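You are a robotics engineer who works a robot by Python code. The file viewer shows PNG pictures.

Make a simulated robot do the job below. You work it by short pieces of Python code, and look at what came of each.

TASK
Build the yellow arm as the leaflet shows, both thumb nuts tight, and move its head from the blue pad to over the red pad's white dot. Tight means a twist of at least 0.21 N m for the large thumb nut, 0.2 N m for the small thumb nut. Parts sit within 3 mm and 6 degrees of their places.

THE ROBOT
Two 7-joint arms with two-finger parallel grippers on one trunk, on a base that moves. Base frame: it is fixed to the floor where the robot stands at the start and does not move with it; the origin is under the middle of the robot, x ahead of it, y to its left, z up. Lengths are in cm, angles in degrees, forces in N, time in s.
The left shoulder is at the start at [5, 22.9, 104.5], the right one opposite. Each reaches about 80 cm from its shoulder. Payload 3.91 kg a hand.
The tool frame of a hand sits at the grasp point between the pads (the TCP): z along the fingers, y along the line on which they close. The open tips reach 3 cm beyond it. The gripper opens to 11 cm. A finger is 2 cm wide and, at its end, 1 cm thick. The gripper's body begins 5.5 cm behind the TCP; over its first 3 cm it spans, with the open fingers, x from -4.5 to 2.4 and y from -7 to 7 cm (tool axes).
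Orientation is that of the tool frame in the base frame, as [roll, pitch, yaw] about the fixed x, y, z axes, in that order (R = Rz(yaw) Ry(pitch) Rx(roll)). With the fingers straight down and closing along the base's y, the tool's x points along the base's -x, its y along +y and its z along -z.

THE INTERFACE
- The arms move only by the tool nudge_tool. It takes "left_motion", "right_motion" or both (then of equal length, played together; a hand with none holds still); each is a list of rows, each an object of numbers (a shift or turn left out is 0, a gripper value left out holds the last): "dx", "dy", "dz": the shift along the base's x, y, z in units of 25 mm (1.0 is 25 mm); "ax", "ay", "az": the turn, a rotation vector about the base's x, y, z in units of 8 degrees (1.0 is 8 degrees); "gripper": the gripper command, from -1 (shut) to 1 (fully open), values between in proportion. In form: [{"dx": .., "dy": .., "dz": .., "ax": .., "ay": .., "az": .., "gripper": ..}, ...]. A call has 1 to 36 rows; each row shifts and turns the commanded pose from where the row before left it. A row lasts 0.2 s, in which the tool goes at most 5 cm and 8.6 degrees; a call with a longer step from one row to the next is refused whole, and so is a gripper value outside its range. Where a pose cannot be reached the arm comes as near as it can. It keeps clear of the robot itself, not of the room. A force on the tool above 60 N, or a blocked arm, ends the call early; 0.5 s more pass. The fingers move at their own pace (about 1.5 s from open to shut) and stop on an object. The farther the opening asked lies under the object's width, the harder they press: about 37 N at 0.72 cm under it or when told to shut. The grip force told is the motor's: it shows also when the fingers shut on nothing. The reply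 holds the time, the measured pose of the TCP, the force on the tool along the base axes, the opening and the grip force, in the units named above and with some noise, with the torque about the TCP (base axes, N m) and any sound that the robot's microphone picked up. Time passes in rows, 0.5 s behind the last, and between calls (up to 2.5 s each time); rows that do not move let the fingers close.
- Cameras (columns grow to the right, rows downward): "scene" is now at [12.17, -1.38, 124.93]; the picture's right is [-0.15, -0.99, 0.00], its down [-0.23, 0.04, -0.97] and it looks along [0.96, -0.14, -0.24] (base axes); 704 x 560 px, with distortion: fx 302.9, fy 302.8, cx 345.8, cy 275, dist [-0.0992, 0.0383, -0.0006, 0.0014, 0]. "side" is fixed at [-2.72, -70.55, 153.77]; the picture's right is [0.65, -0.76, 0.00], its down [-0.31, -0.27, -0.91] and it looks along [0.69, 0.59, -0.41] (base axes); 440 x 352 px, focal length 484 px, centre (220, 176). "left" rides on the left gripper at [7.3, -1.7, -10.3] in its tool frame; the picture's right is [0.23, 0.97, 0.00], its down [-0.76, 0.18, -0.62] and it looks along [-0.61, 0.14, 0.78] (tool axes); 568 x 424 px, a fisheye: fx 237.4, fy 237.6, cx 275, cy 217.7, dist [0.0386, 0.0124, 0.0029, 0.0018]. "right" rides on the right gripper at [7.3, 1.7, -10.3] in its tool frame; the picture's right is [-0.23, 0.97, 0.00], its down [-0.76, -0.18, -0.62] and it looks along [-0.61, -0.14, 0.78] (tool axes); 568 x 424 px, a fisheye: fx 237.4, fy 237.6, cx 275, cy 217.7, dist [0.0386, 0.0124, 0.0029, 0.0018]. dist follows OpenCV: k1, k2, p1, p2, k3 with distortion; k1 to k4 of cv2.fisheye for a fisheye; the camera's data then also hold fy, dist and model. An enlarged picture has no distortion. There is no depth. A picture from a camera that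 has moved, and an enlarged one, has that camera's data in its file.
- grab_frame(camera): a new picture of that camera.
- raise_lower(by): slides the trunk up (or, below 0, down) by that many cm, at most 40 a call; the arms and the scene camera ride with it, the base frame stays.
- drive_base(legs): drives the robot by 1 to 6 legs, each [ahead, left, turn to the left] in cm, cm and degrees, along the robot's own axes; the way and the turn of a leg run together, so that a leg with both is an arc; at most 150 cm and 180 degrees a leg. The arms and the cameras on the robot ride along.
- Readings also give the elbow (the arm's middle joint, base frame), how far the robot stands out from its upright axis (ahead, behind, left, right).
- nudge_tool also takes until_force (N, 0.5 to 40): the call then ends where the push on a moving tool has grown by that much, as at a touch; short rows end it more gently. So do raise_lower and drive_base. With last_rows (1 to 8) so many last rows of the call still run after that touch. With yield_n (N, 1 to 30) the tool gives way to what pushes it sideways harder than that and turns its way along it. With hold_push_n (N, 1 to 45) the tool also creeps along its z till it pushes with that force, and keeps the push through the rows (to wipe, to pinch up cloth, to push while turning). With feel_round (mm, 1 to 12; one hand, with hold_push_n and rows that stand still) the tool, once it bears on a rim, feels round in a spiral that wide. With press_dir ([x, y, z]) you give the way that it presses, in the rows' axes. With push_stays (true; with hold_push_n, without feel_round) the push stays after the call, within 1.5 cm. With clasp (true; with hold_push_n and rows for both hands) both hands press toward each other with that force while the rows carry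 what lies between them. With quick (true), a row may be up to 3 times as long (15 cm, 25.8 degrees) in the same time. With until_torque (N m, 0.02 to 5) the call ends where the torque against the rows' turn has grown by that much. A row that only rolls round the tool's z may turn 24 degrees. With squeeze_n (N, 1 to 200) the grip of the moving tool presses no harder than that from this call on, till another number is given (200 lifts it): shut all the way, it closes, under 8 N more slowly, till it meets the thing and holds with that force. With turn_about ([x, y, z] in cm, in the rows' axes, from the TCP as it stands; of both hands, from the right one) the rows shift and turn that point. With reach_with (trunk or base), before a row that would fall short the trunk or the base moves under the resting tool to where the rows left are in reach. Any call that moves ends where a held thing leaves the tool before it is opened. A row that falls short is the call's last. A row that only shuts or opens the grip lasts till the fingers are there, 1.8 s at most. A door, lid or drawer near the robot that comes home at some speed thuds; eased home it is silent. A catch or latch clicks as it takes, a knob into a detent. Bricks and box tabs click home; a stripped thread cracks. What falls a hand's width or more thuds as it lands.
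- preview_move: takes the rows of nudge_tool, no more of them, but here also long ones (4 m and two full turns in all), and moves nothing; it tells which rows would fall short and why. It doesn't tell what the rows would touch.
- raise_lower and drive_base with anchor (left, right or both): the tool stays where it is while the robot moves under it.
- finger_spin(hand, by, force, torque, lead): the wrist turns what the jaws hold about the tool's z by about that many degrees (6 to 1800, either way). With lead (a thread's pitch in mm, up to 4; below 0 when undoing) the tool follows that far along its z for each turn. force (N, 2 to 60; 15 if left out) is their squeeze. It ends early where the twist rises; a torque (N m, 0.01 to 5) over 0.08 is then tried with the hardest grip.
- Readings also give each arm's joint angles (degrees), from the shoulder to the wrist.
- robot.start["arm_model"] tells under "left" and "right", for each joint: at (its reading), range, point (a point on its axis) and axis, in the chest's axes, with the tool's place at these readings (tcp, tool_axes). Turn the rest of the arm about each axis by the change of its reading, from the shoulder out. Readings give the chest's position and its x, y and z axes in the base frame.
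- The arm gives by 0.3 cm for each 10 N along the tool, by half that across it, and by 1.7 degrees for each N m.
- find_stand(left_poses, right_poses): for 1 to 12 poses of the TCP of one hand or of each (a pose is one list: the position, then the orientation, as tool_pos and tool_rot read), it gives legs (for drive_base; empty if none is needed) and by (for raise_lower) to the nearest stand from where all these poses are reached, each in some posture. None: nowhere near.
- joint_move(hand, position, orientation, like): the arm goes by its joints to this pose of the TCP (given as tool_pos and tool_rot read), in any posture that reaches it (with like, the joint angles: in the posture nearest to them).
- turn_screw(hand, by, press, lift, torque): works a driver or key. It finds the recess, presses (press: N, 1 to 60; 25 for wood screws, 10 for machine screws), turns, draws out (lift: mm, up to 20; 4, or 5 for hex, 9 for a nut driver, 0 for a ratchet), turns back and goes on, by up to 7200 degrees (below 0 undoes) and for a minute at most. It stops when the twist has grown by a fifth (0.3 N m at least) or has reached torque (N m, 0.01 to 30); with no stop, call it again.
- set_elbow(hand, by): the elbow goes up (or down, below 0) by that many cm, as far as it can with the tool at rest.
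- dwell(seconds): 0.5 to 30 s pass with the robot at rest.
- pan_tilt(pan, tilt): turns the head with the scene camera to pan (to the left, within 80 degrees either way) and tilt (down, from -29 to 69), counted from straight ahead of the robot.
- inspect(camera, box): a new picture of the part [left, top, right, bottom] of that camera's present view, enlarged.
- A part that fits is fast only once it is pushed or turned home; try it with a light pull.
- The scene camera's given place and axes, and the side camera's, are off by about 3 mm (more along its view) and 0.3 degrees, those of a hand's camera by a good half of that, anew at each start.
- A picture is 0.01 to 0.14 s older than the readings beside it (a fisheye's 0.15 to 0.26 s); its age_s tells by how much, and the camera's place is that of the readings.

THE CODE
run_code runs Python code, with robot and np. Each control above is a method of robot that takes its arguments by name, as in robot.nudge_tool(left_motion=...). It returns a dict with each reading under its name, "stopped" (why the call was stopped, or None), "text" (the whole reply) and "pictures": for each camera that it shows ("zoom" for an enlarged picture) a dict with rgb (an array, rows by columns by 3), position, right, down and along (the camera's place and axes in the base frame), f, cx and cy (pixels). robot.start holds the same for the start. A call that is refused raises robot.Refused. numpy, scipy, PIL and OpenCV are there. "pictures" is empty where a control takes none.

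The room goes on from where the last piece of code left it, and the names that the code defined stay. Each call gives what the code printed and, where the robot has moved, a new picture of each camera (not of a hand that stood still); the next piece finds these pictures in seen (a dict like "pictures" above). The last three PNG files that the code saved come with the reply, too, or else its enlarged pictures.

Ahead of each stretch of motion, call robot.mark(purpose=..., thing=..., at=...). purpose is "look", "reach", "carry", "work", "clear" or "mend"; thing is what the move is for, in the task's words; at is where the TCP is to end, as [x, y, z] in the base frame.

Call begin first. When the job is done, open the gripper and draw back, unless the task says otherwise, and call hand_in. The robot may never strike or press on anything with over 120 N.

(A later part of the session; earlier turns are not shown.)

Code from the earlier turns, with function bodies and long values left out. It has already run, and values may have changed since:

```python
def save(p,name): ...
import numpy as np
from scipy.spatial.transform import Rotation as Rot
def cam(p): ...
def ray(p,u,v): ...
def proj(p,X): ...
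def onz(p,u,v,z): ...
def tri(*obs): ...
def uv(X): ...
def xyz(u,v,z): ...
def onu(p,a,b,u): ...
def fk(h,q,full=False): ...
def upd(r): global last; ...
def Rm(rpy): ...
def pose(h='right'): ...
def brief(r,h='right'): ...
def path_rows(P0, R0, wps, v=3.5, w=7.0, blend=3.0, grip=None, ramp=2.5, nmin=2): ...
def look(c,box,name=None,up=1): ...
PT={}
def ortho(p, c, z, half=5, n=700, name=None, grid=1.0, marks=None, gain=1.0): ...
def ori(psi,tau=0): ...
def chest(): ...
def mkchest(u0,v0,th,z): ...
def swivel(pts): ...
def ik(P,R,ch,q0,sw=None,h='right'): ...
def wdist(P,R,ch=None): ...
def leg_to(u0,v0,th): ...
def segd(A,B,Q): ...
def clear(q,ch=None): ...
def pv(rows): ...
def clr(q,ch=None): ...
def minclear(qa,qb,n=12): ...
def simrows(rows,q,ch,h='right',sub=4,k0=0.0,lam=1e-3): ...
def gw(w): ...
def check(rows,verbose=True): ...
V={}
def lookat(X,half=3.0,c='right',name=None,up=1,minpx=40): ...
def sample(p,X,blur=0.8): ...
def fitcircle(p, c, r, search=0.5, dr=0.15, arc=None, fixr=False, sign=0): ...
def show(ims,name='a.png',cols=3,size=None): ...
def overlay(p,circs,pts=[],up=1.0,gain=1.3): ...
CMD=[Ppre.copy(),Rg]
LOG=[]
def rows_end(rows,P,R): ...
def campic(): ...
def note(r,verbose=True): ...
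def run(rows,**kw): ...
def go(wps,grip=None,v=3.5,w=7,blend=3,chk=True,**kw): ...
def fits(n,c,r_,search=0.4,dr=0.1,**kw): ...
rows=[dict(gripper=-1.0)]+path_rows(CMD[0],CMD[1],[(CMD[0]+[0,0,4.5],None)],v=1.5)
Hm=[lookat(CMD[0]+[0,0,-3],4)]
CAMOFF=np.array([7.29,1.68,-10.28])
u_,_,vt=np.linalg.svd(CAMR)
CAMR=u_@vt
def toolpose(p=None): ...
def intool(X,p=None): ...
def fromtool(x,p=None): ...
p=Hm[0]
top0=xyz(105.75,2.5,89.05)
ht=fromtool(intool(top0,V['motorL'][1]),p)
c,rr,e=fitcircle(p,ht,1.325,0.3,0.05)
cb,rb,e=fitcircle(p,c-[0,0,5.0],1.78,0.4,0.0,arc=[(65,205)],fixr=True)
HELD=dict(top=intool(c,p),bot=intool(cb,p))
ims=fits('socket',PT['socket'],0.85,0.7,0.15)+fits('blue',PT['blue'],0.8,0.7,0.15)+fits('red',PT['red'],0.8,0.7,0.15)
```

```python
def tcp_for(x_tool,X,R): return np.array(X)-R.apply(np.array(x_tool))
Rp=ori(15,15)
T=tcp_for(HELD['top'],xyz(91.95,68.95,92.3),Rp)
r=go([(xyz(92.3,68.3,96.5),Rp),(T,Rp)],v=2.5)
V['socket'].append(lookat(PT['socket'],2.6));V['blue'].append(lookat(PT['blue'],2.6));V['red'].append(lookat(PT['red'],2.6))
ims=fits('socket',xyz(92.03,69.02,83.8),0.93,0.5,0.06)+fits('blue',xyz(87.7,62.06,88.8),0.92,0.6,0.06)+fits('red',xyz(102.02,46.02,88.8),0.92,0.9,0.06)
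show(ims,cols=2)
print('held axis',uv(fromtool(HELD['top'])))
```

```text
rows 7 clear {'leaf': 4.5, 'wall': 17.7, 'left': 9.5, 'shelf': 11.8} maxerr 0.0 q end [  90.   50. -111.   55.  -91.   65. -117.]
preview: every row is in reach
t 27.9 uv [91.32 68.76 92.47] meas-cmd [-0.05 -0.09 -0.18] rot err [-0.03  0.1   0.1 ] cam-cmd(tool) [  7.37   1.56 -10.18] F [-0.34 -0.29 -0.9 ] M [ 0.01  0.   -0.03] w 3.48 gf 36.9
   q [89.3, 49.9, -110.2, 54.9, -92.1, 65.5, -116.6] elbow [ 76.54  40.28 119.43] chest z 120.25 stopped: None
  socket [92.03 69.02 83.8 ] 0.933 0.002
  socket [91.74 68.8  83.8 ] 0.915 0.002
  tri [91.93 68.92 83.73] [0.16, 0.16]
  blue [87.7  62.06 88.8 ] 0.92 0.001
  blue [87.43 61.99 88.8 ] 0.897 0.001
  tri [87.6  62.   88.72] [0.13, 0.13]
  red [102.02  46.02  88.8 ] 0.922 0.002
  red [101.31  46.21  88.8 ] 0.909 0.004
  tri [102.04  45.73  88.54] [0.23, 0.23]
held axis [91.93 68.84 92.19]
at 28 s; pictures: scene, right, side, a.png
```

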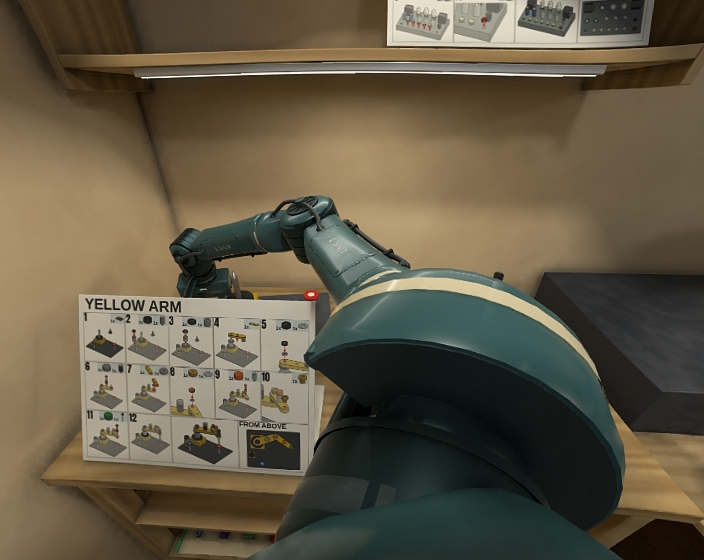

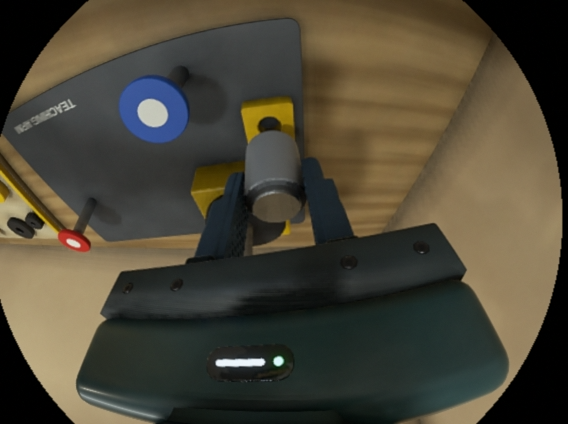

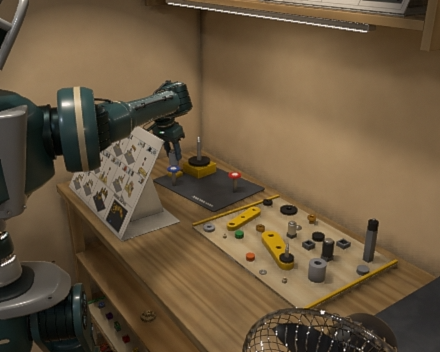

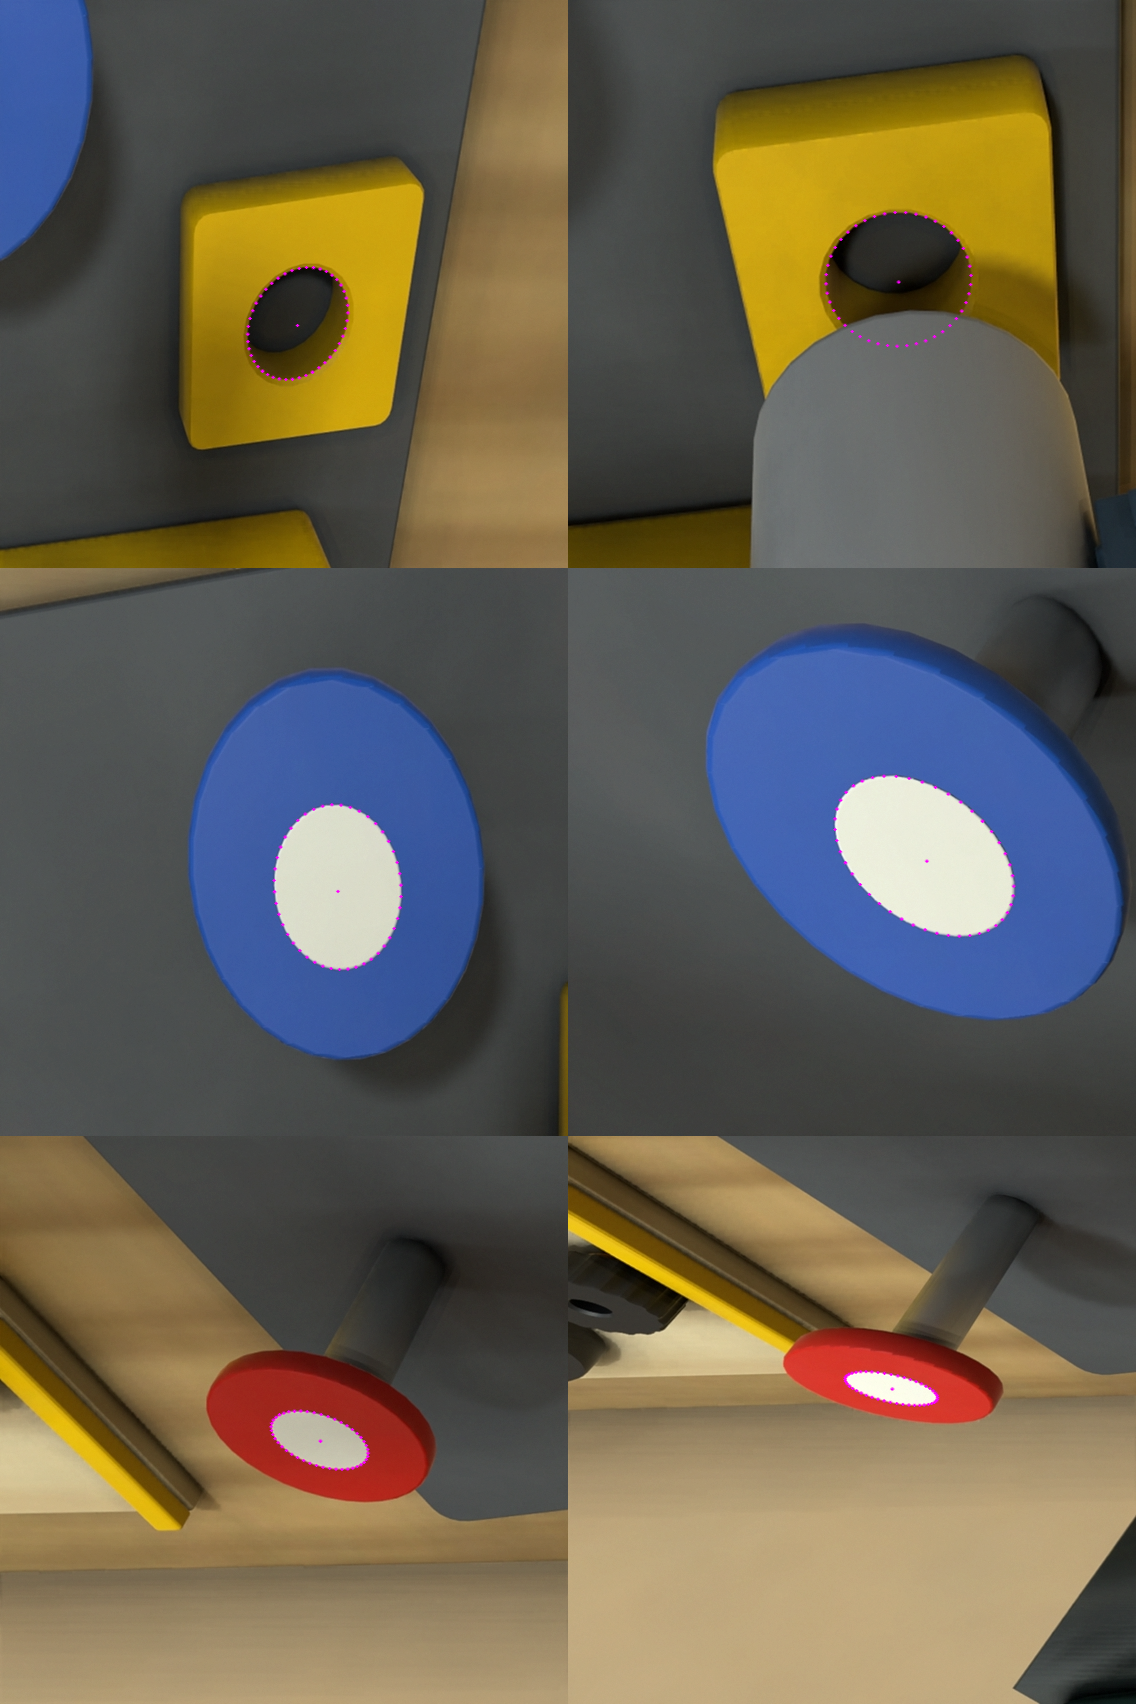

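```python
print(LOG[-2]['cam']['position'],V['socket'][0]['position'],V['socket'][0]['age_s'])
print(LOG[-1]['cam']['position'],V['socket'][1]['position'],V['socket'][1]['age_s'])
for n,c,r_ in [('socket',xyz(91.74,68.8,83.8),0.915),('blue',xyz(87.43,61.99,88.8),0.9),('red',xyz(101.31,46.21,88.8),0.9)]:
    p=lookat(c,2.6);print(p['position'],p['age_s'],p['along']*1000,V[n][1]['along']*1000);cc,rr,e=fitcircle(p,c,r_,0.4,0.05);print(n,uv(cc),rr,e)
for L_ in LOG: 
    P_,R_=toolpose(L_['cam']);print(uv(P_-L_['cmd']),uv(P_-L_['P']),uv(np.degrees((R_*L_['cmdR'].inv()).as_rotvec())),uv(np.degrees((R_*L_['R'].inv()).as_rotvec())))
```

```text
[ 96.37  39.64 107.08] [ 96.37  39.64 107.08] 0.222
[ 95.61  45.92 100.57] [ 95.61  45.92 100.57] 0.199
[ 95.61  45.92 100.57] 0.199 [ 791.8 -127.9 -597.3] [ 791.8 -127.9 -597.3]
socket [91.74 68.8  83.8 ] 0.9151010902732731 0.002449317262984586
[ 95.61  45.92 100.57] 0.199 [ 791.8 -127.9 -597.3] [ 791.8 -127.9 -597.3]
blue [87.44 61.99 88.8 ] 0.8973086980376074 0.0010712242322865927
[ 95.61  45.92 100.57] 0.199 [ 791.8 -127.9 -597.3] [ 791.8 -127.9 -597.3]
red [101.3   46.21  88.8 ] 0.9081070519698453 0.0033280257791869394
[0.13 0.05 0.05] [0.08 0.11 0.1 ] [-0.04 -0.22  0.13] [ 0.1  -0.08  0.13]
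[ 0.02 -0.11 -0.  ] [ 0.12 -0.01  0.04] [ 0.04 -0.2   0.12] [ 0.11 -0.12  0.12]
[ 0.11 -0.15  0.04] [0.11 0.02 0.08] [ 0.15 -0.    0.1 ] [ 0.08 -0.12 -0.02]
[-0.02 -0.11 -0.11] [ 0.03 -0.02  0.06] [ 0.03 -0.03  0.11] [ 0.05 -0.13  0.01]
at 28 s; pictures: 148_zoom.png, 150_zoom.png, 152_zoom.png
```

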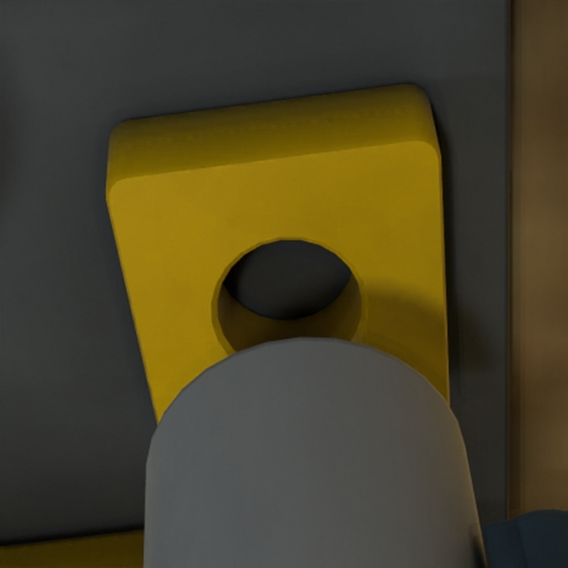

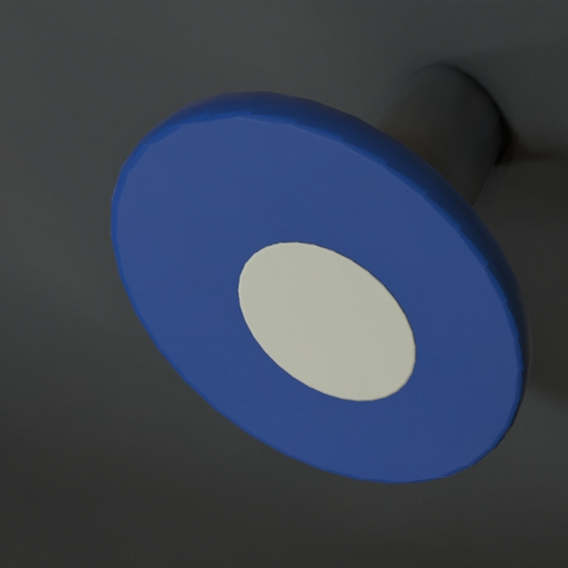

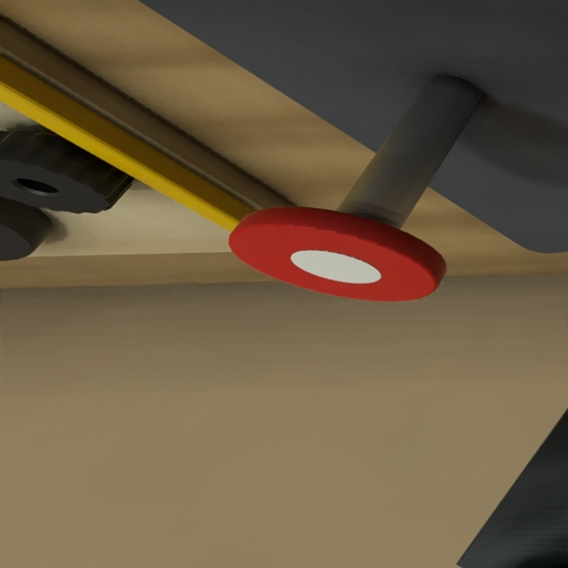

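```python
r=robot.dwell(seconds=0.5);note(r)
for n,c,r_ in [('socket',xyz(91.74,68.8,83.8),0.915),('blue',xyz(87.43,61.99,88.8),0.9),('red',xyz(101.31,46.21,88.8),0.9)]:
    p=lookat(c,2.6);V[n][1]=p;fits(n,c,r_,0.8,0.05)
print(uv(toolpose()[0]-CMD[0]),'held axis',uv(fromtool(HELD['top'])))
save(V['socket'][1],'a.png')
```

```text
t 28.4 uv [91.32 68.76 92.52] meas-cmd [-0.05 -0.09 -0.13] rot err [-0.03  0.1   0.1 ] cam-cmd(tool) [  7.36   1.55 -10.22] F [-0.05 -0.63 -1.4 ] M [-0.04 -0.01  0.03] w 3.48 gf 36.7
   q [89.4, 49.9, -110.2, 54.9, -92.1, 65.5, -116.7] elbow [ 76.54  40.28 119.43] chest z 120.25 stopped: None
  socket [92.03 69.02 83.8 ] 0.933 0.002
  socket [91.95 68.8  83.8 ] 0.93 0.002
  tri [91.85 68.85 84.11] [0.1, 0.1]
  blue [87.7  62.06 88.8 ] 0.92 0.001
  blue [87.62 61.83 88.8 ] 0.919 0.001
  tri [87.55 62.02 89.1 ] [0.09, 0.09]
  red [102.02  46.02  88.8 ] 0.922 0.002
  red [101.81  45.69  88.8 ] 0.929 0.004
  tri [101.56  46.21  89.08] [0.18, 0.18]
[-0.02 -0.11 -0.07] held axis [91.93 68.85 92.23]
at 28 s; pictures: scene, side, a.png
```

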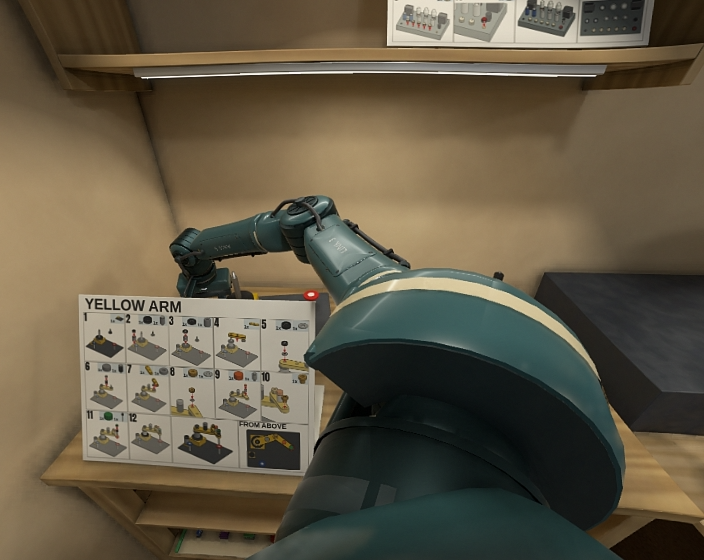

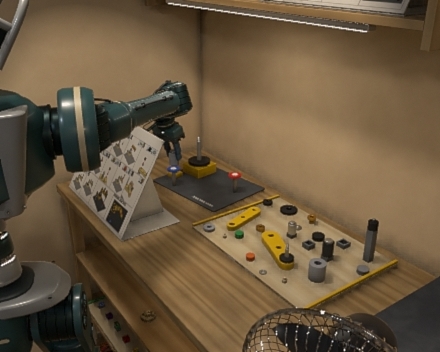

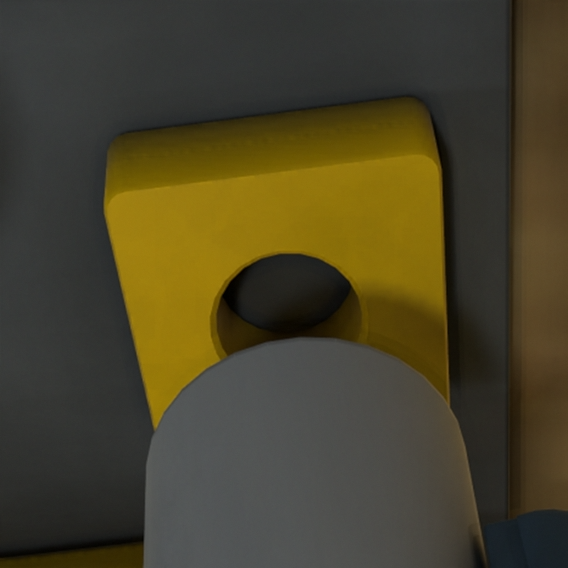

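```python
def still(n=2): return [dict(dx=0.0) for _ in range(n)]
def lin(d,n): 
    d=np.array(d,float)/n/2.5;return [dict(dx=float(d[0]),dy=float(d[1]),dz=float(d[2])) for _ in range(n)]
def go(wps,grip=None,v=3.5,w=7,blend=3,chk=True,rest=2,pre=[],**kw):
    P0,R0_=rows_end(pre,*CMD)
    rows=pre+path_rows(P0,R0_,wps,v=v,w=w,blend=blend,grip=grip)+still(rest)
    assert len(rows)<=36,len(rows)
    if chk:
        m,e=check(rows)
        assert pv(rows),'preview'
        assert min(m.values())>(1.0 if chk is True else chk),'clearance'
    return run(rows,**kw)
rows=lin(xyz(-0.03,-0.05,-1.4),3)+lin([0,0,-2.2],11)
r=run(rows,until_force=10)
print('top now',uv(fromtool(HELD['top'])))
p=lookat(fromtool(HELD['top'])-[0,0,4],3.5,name='a.png');SD=look('side',[155,140,205,190],'b.png',2)
```

```text
t 31.4 uv [91.51 68.75 89.33] meas-cmd [ 0.17 -0.04  0.28] rot err [ 0.17 -0.26  0.13] cam-cmd(tool) [  7.07   1.51 -10.5 ] F [2.21 0.24 5.7 ] M [-0.08 -0.06 -0.02] w 3.48 gf 37.0
   q [85.2, 48.2, -110.0, 51.9, -91.9, 61.9, -117.0] elbow [ 76.26  40.94 117.72] chest z 120.27 stopped: None
   >> heard: snap
top now [92.14 68.8  89.01]
at 31 s; pictures: scene, right, side, a.png, b.png
```

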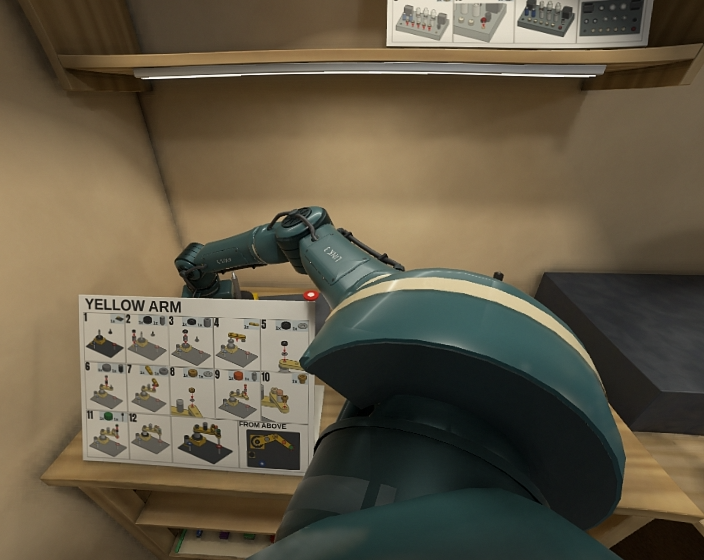

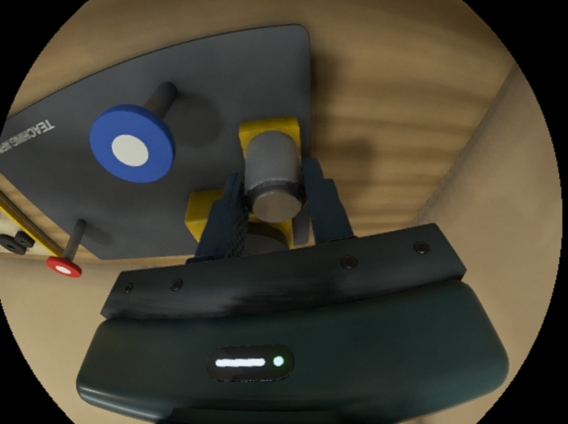

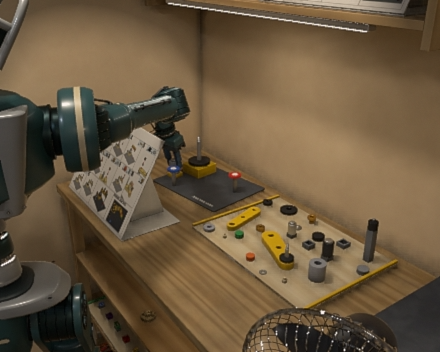

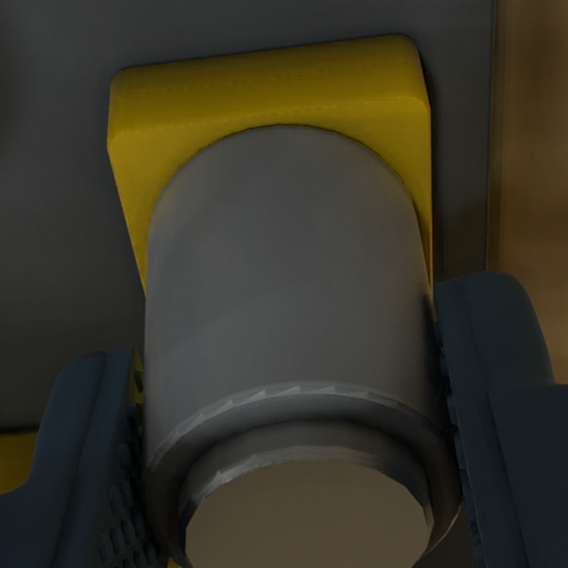

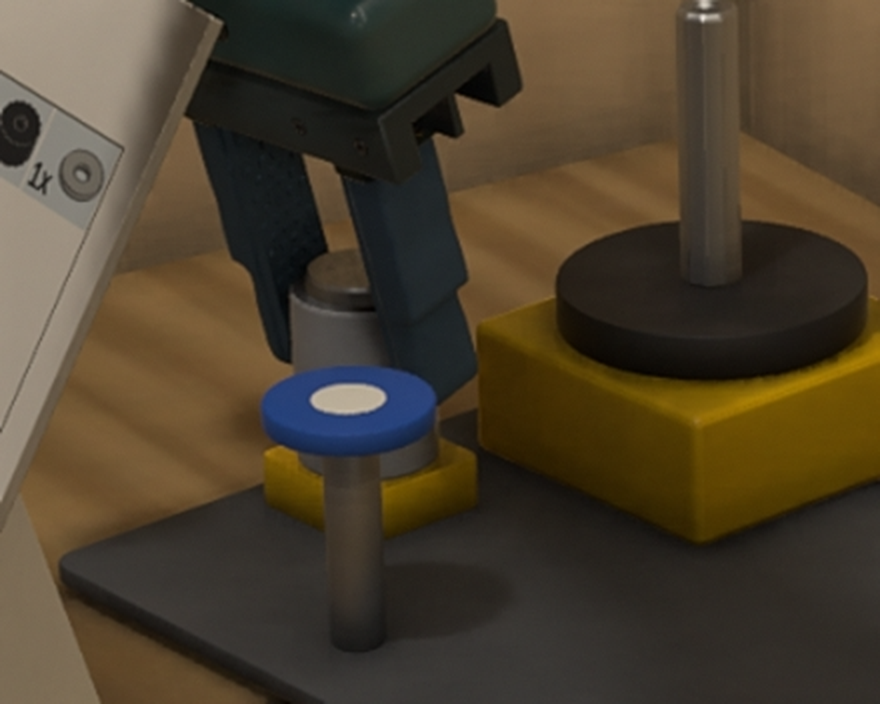

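```python
PT['motorL_set']=fromtool(HELD['top'])
def grasp_pose(c,ztip,psi,tau,along=0.4):
    # tool pose with the fingertips' middle at height ztip and the part's axis crossing the pads 'along' cm above the tips
    R=ori(psi,tau);z=R.as_matrix()[:,2]
    X=np.array([c[0],c[1],ztip+along*np.cos(np.radians(tau))]);return X-z*(3-along),R
G,Rg=grasp_pose(xyz(102.85,9.1,0),83.2,-30,12)
robot.mark(purpose='clear',thing='large grey motor',at=list(CMD[0]+[0,0,8]))
rows=[dict(gripper=gw(5.4))]
up=CMD[0]+xyz(-0.3,0,7.5)
hov=G+[0,0,5.5]
robot.mark(purpose='reach',thing='black cap',at=list(G))
r=go([(up,None),(xyz(93,55,99),ori(10,14)),(xyz(99,20,96),ori(-22,12)),(hov,Rg)],pre=rows,blend=4)
V['capK']=[lookat(xyz(102.85,9.1,84.1),2.6)]
V['washB']=[lookat(PT['washB'],2.6)];V['motorK']=[lookat(PT['motorK'],2.6)];V['capG']=[lookat(PT['capG'],2.6)];V['spacer']=[lookat(PT['spacer'],3)]
show(fits('capK',xyz(102.85,9.1,84.1),1.72,0.5,0.1),cols=2)
```

```text
rows 26 clear {'leaf': 2.7, 'wall': 7.8, 'left': 9.5, 'shelf': 12.1} maxerr 0.0 q end [ 108.  120. -111.   62. -105.   73. -134.]
preview: every row is in reach
t 38.7 uv [102.24   9.28  91.53] meas-cmd [-0.14 -0.09 -0.1 ] rot err [ 0.12 -0.18  0.04] cam-cmd(tool) [  7.19   1.5  -10.26] F [-0.27  0.24 -0.4 ] M [-0.01 -0.    0.03] w 5.4 gf 0.1
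   q [106.6, 120.2, -111.3, 62.0, -102.9, 71.5, -134.0] elbow [ 69.54   6.14 115.48] chest z 120.13 stopped: None
  capK [102.78   9.16  84.1 ] 1.772 0.005
at 39 s; pictures: scene, right, side, a.png
```

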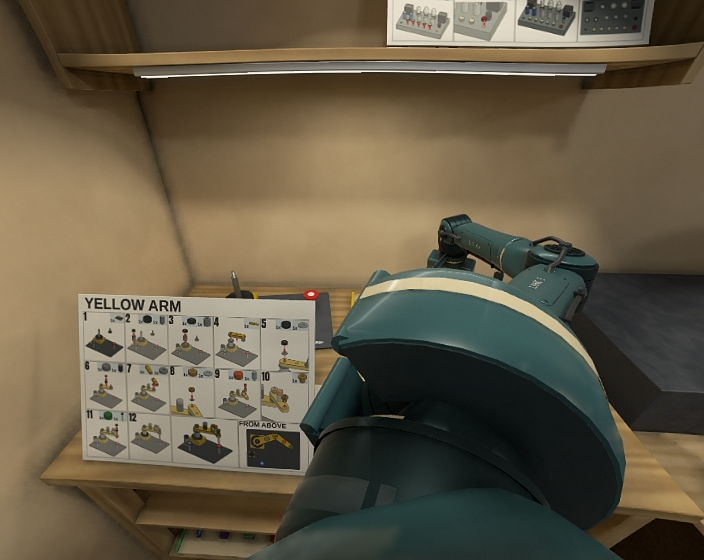

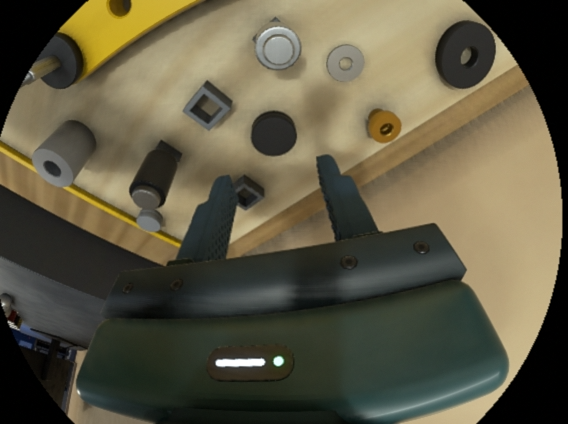

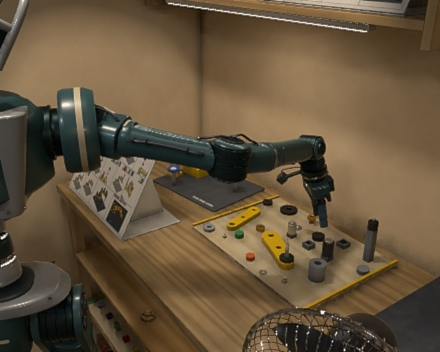

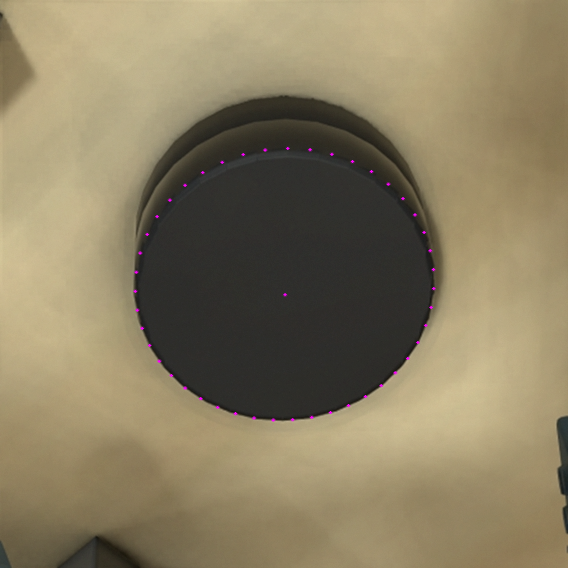

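```python
def snap(names,half=2.6):
    p=campic();out=[]
    for n in names:
        px=proj(p,PT[n]);d=np.array(PT[n])-p['position']
        if d@p['along']/np.linalg.norm(d)>0.5 and 12<px[0]<556 and 12<px[1]<260:
            V.setdefault(n,[]).append(lookat(PT[n],half));out.append(n)
    return out
for n in ['bush','disc','motorS','stud','l1M','nutL']: V[n]=[]
print(snap(['bush','disc','motorS','stud','l1M','nutL']))
G,Rg=grasp_pose(xyz(102.8,9.15,0),83.25,-30,12)
r=go([(G+xyz(0.1,0.1,0.05),Rg)],v=2.0)
print(snap(['capK','washB','bush','disc','motorS','motorK','spacer','capG']))
ims=fits('capK',xyz(102.8,9.15,84.1),1.77,0.4,0.05)+fits('washB',xyz(102.7,16.8,82.9),1.38,0.5,0.08)+fits('motorS',xyz(97.6,14.2,87.7),0.75,0.5,0.15)
show(ims,cols=4)
print(uv(toolpose()[0]-G))
```

```text
['bush', 'disc', 'motorS']
rows 8 clear {'leaf': 22.6, 'wall': 7.9, 'left': 52.1, 'shelf': 18.6} maxerr 0.0 q end [ 114.  119. -125.   57. -101.   64. -135.]
preview: every row is in reach
t 40.4 uv [102.39   9.29  86.16] meas-cmd [-0.04 -0.23 -0.07] rot err [ 0.12 -0.18  0.04] cam-cmd(tool) [  7.23   1.58 -10.28] F [ 0.39 -0.73 -0.6 ] M [ 0.02 -0.03  0.02] w 5.4 gf 0.1
   q [114.1, 118.5, -124.6, 56.5, -101.2, 64.1, -134.8] elbow [ 70.42   7.27 113.6 ] chest z 120.13 stopped: None
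['capK', 'washB', 'bush', 'motorS', 'spacer']
  capK [102.78   9.16  84.1 ] 1.772 0.005
  capK [102.77   9.19  84.1 ] 1.76 0.003
  tri [102.82   9.14  84.02] [0.01, 0.01]
  washB [102.15  16.81  82.9 ] 1.384 0.006
  washB [102.19  16.82  82.9 ] 1.384 0.007
  tri [102.08  16.8   83.08] [0.0, 0.0]
  motorS [97.46 14.21 87.7 ] 0.693 0.006
  motorS [97.46 14.23 87.7 ] 0.701 0.007
  tri [97.49 14.21 87.58] [0.01, 0.01]
[ 0.1  -0.    0.06]
at 40 s; pictures: scene, right, side
```

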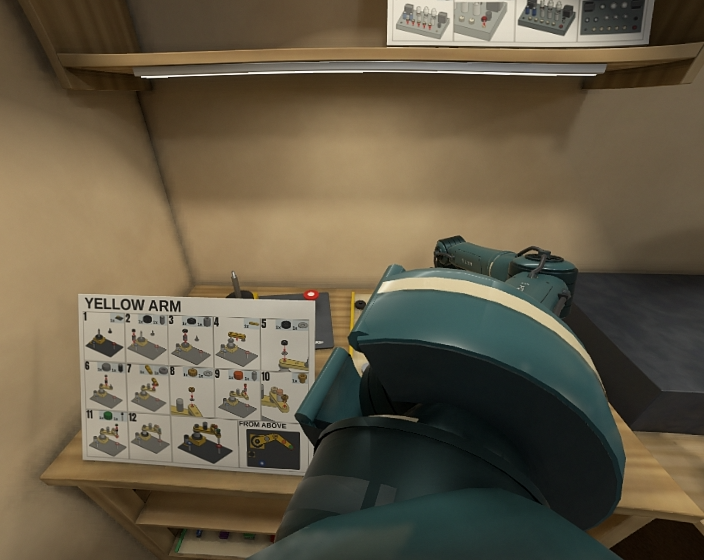

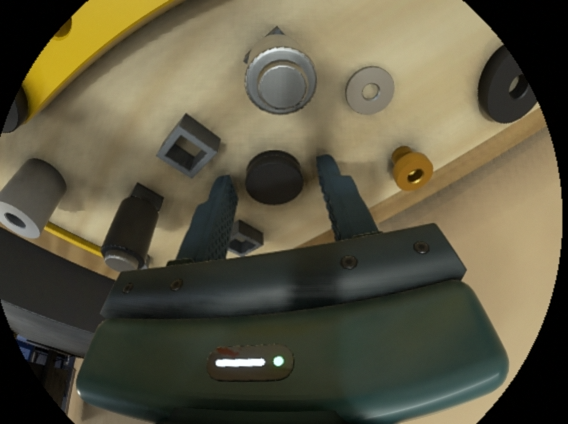

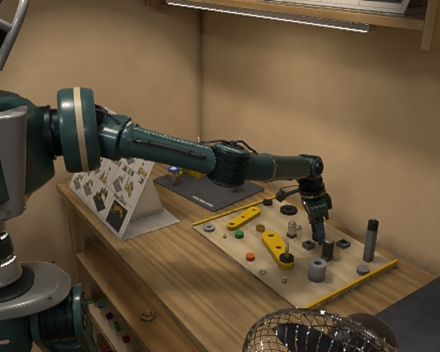

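```python
top0=xyz(102.82,9.14,84.02)
pre=lin([0,0,-0.15],1)+[dict(gripper=-1.0)]
HELD=dict(top=intool(top0+[0,0,0.15]));HELD['top'][1]=-0.03
Rp=ori(15,12)
T=tcp_for(HELD['top'],PT['motorL_set']+[0,0,4.2],Rp)
robot.mark(purpose='carry',thing='black cap',at=list(T-[0,0,3.5]))
r=go([(CMD[0]+[0,0,8],None),(xyz(97,30,97),ori(-10,12)),(xyz(92.8,62,97.5),ori(12,12)),(T,Rp)],pre=pre,blend=5)
p=lookat(fromtool(HELD['top']),2.6);c,rr,e=fitcircle(p,fromtool(HELD['top']),1.78,0.4,0.05);print('held',uv(c),rr,e,intool(c),HELD['top'])
p2=lookat(PT['motorL_set'],2.6);c2,r2,e=fitcircle(p2,PT['motorL_set'],1.33,0.4,0.05);print('motor',uv(c2),r2,e)
show([overlay(p,[(c,rr)],gain=2.5),overlay(p2,[(c2,r2)],gain=2)])
```

```text
rows 27 clear {'leaf': 5.1, 'wall': 7.9, 'left': 9.6, 'shelf': 12.6} maxerr 0.0 q end [  92.   50. -109.   53.  -89.   70. -121.]
preview: every row is in reach
t 46.3 uv [91.64 68.55 95.3 ] meas-cmd [-0.04 -0.15  0.02] rot err [ 0.27 -0.24 -0.16] cam-cmd(tool) [  7.36   1.52 -10.18] F [-1.21 -0.51 -0.8 ] M [ 0.01  0.03 -0.02] w 3.49 gf 36.6
   q [90.7, 50.0, -107.6, 52.5, -89.7, 70.2, -120.6] elbow [ 76.37  40.35 120.32] chest z 120.6 stopped: None
held [92.16 68.7  93.11] 1.77357284632984 0.006107868073403019 [-0.04 -0.01  2.13] [-0.03 -0.03  2.13]
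motor [91.88 68.9  89.01] 1.3527280428487278 0.007113586917418784
at 46 s; pictures: scene, right, side, a.png
```

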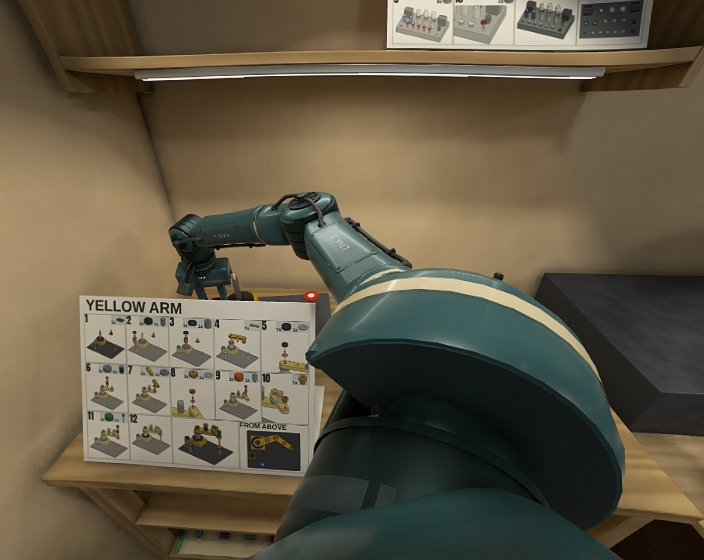

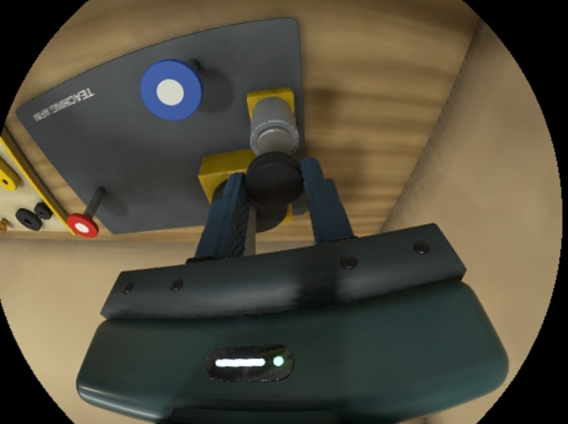

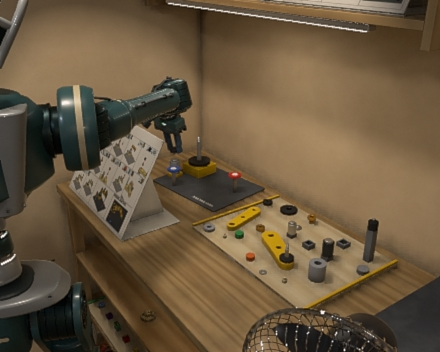

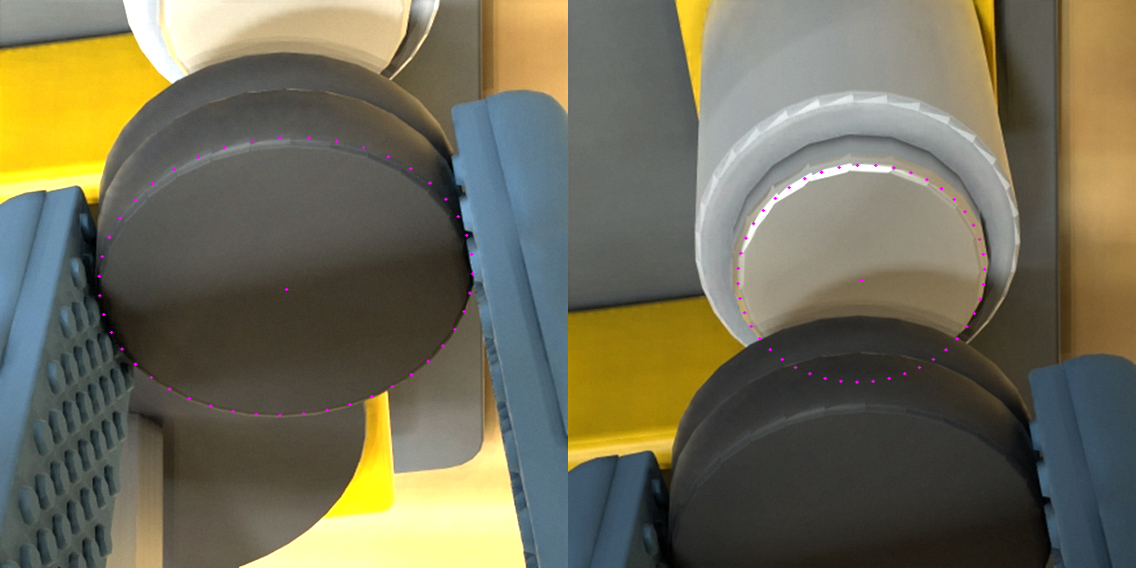

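```python
V['blue']=[V['blue'][1],lookat(PT['blue'],2.6)];V['red']=[V['red'][1],lookat(PT['red'],2.6)]
fits('blue',xyz(87.5,62,89.05),0.9,0.4,0.05);fits('red',xyz(101.6,46.2,89.05),0.9,0.6,0.05)
c,rr,e=fitcircle(V['socket'][1],xyz(91.95,68.8,83.8),0.93,0.2,0.03,arc=[(70,290)]);print(uv(c),rr)
p3=lookat(PT['motorL_set']-[0,0,2.5],3.5)
cs=[]
for z,r_,arc in [(89.01,1.31,[(100,280)]),(88.45,1.8,[(40,320)]),(83.85,1.8,[(130,250)])]:
    c,rr,e=fitcircle(p3,xyz(91.95,68.85,z),r_,0.25,0.03,arc=arc);print(z,uv(c),rr,e);cs.append((c,rr))
show([overlay(p3,cs,up=1.6,gain=1.5)])
```

```text
blue [87.49 61.95 89.05] 0.899 0.001
  blue [87.42 62.05 89.05] 0.898 0.001
  tri [87.21 62.25 89.61] [0.02, 0.02]
  red [101.38  46.16  89.05] 0.909 0.004
  red [101.33  46.3   89.05] 0.907 0.003
  tri [101.06  46.55  89.24] [0.03, 0.03]
[91.95 68.8  83.8 ] 0.9296020498395653
89.01 [91.89 68.9  89.01] 1.3641426240436425 0.0063339587052049
88.45 [91.87 68.89 88.45] 1.819880430852623 0.006149267811689649
83.85 [91.89 68.9  83.85] 1.8165308957785749 0.002003845279155498
at 46 s; pictures: a.png
```

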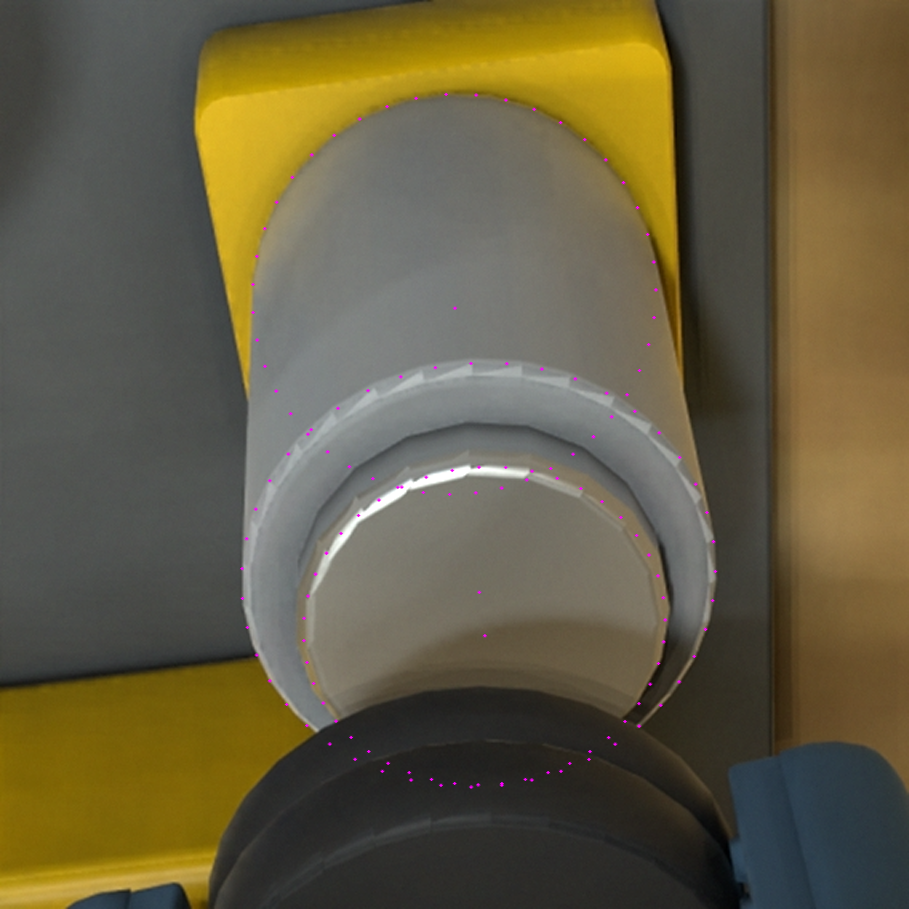

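```python
SD=lookat(xyz(92,68.8,90.5),4,c='side')
hc=fromtool(HELD['top'])
off=np.zeros(3)
im=overlay(SD,[(xyz(91.88,68.9,88.45),1.8),(hc,1.78),(hc-[0,0,1.2],1.78),(xyz(87.42,62.05,89.05),0.9)],up=3,gain=2)
show([im],name='a.png')
p=Hm[0];c0=fromtool([-0.48,-0.05,0.49],p)
c,rr,e=fitcircle(p,c0-[0,0,0.56],1.8,0.25,0.05,arc=[(10,260)]);print(uv(c0),uv(c),rr,e)
show([overlay(p,[(c,rr)],up=1.5)],name='b.png')
```

```text
[105.73   2.39  93.49] [105.78   2.34  92.93] 1.7824291164024655 0.0065106837767504745
at 46 s; pictures: a.png, b.png
```

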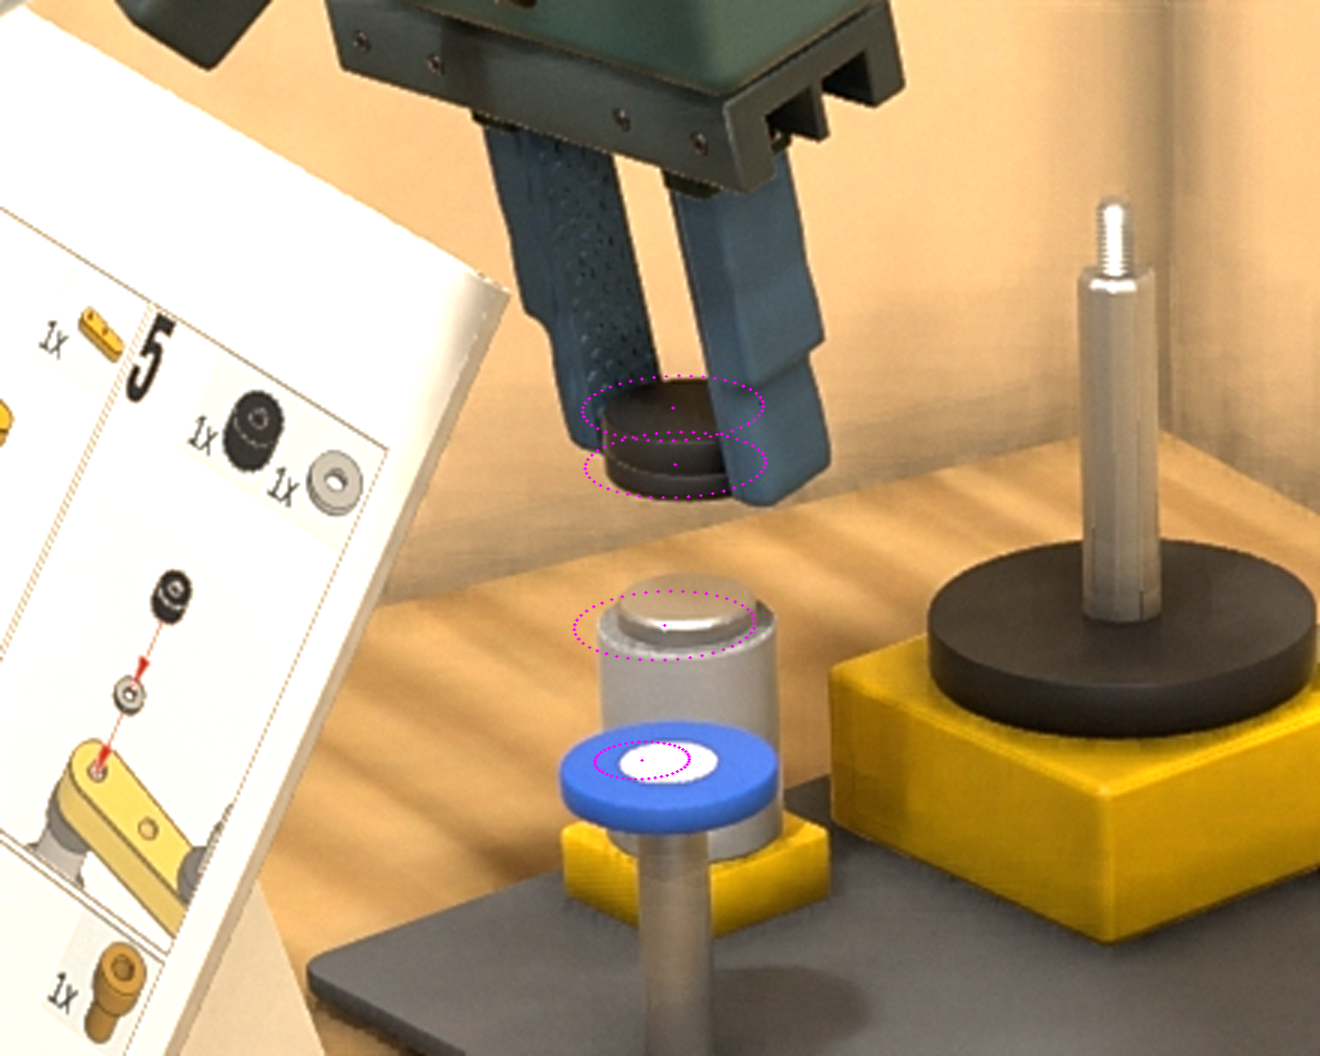

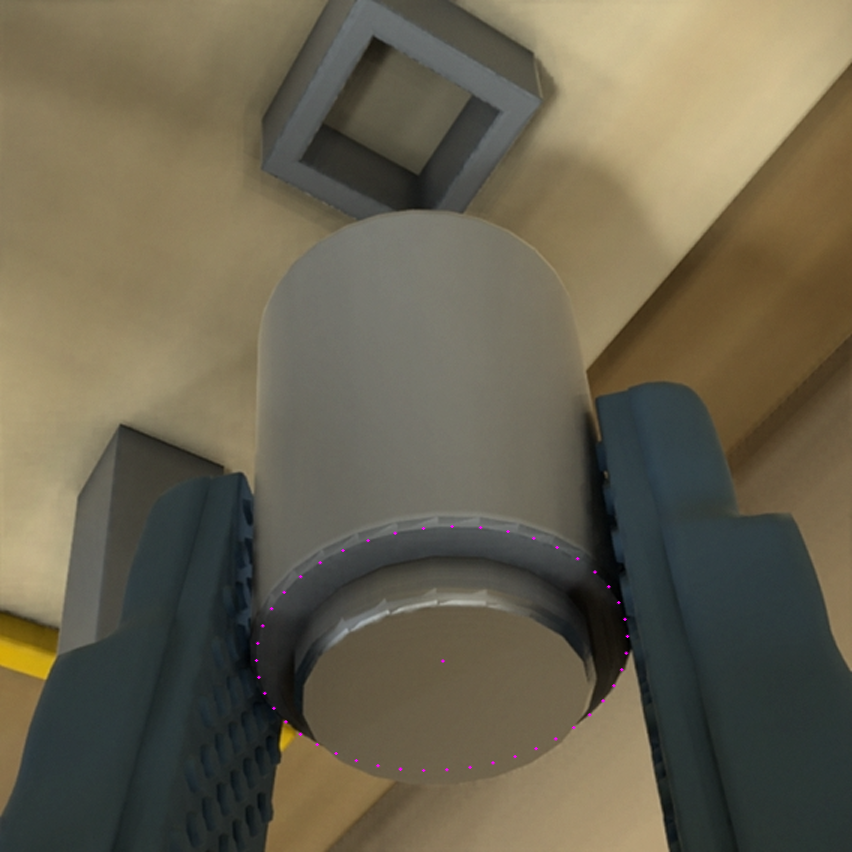

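```python
rows=lin(xyz(-0.2,0.17,-2.2),4)+lin([0,0,-1.7],9)+still(1)
r=run(rows,until_force=14)
print('top now',uv(fromtool(HELD['top'])))
p=lookat(fromtool(HELD['top'])-[0,0,1],3,name='a.png');SD=lookat(xyz(92,68.8,89),4,c='side',name='b.png',up=2)
```

```text
t 49.3 uv [91.32 68.71 91.91] meas-cmd [-0.16 -0.17  0.53] rot err [-0.04 -0.22 -0.12] cam-cmd(tool) [  7.19   1.5  -10.95] F [-0.87 -2.28 12.8 ] M [-0.15 -0.02 -0.02] w 3.47 gf 36.8
   q [86.6, 48.1, -107.4, 49.6, -89.4, 66.9, -120.8] elbow [ 76.1   40.97 118.59] chest z 120.69 stopped: None
   >> heard: snap
top now [91.97 68.78 90.  ]
at 49 s; pictures: scene, right, side, a.png, b.png
```

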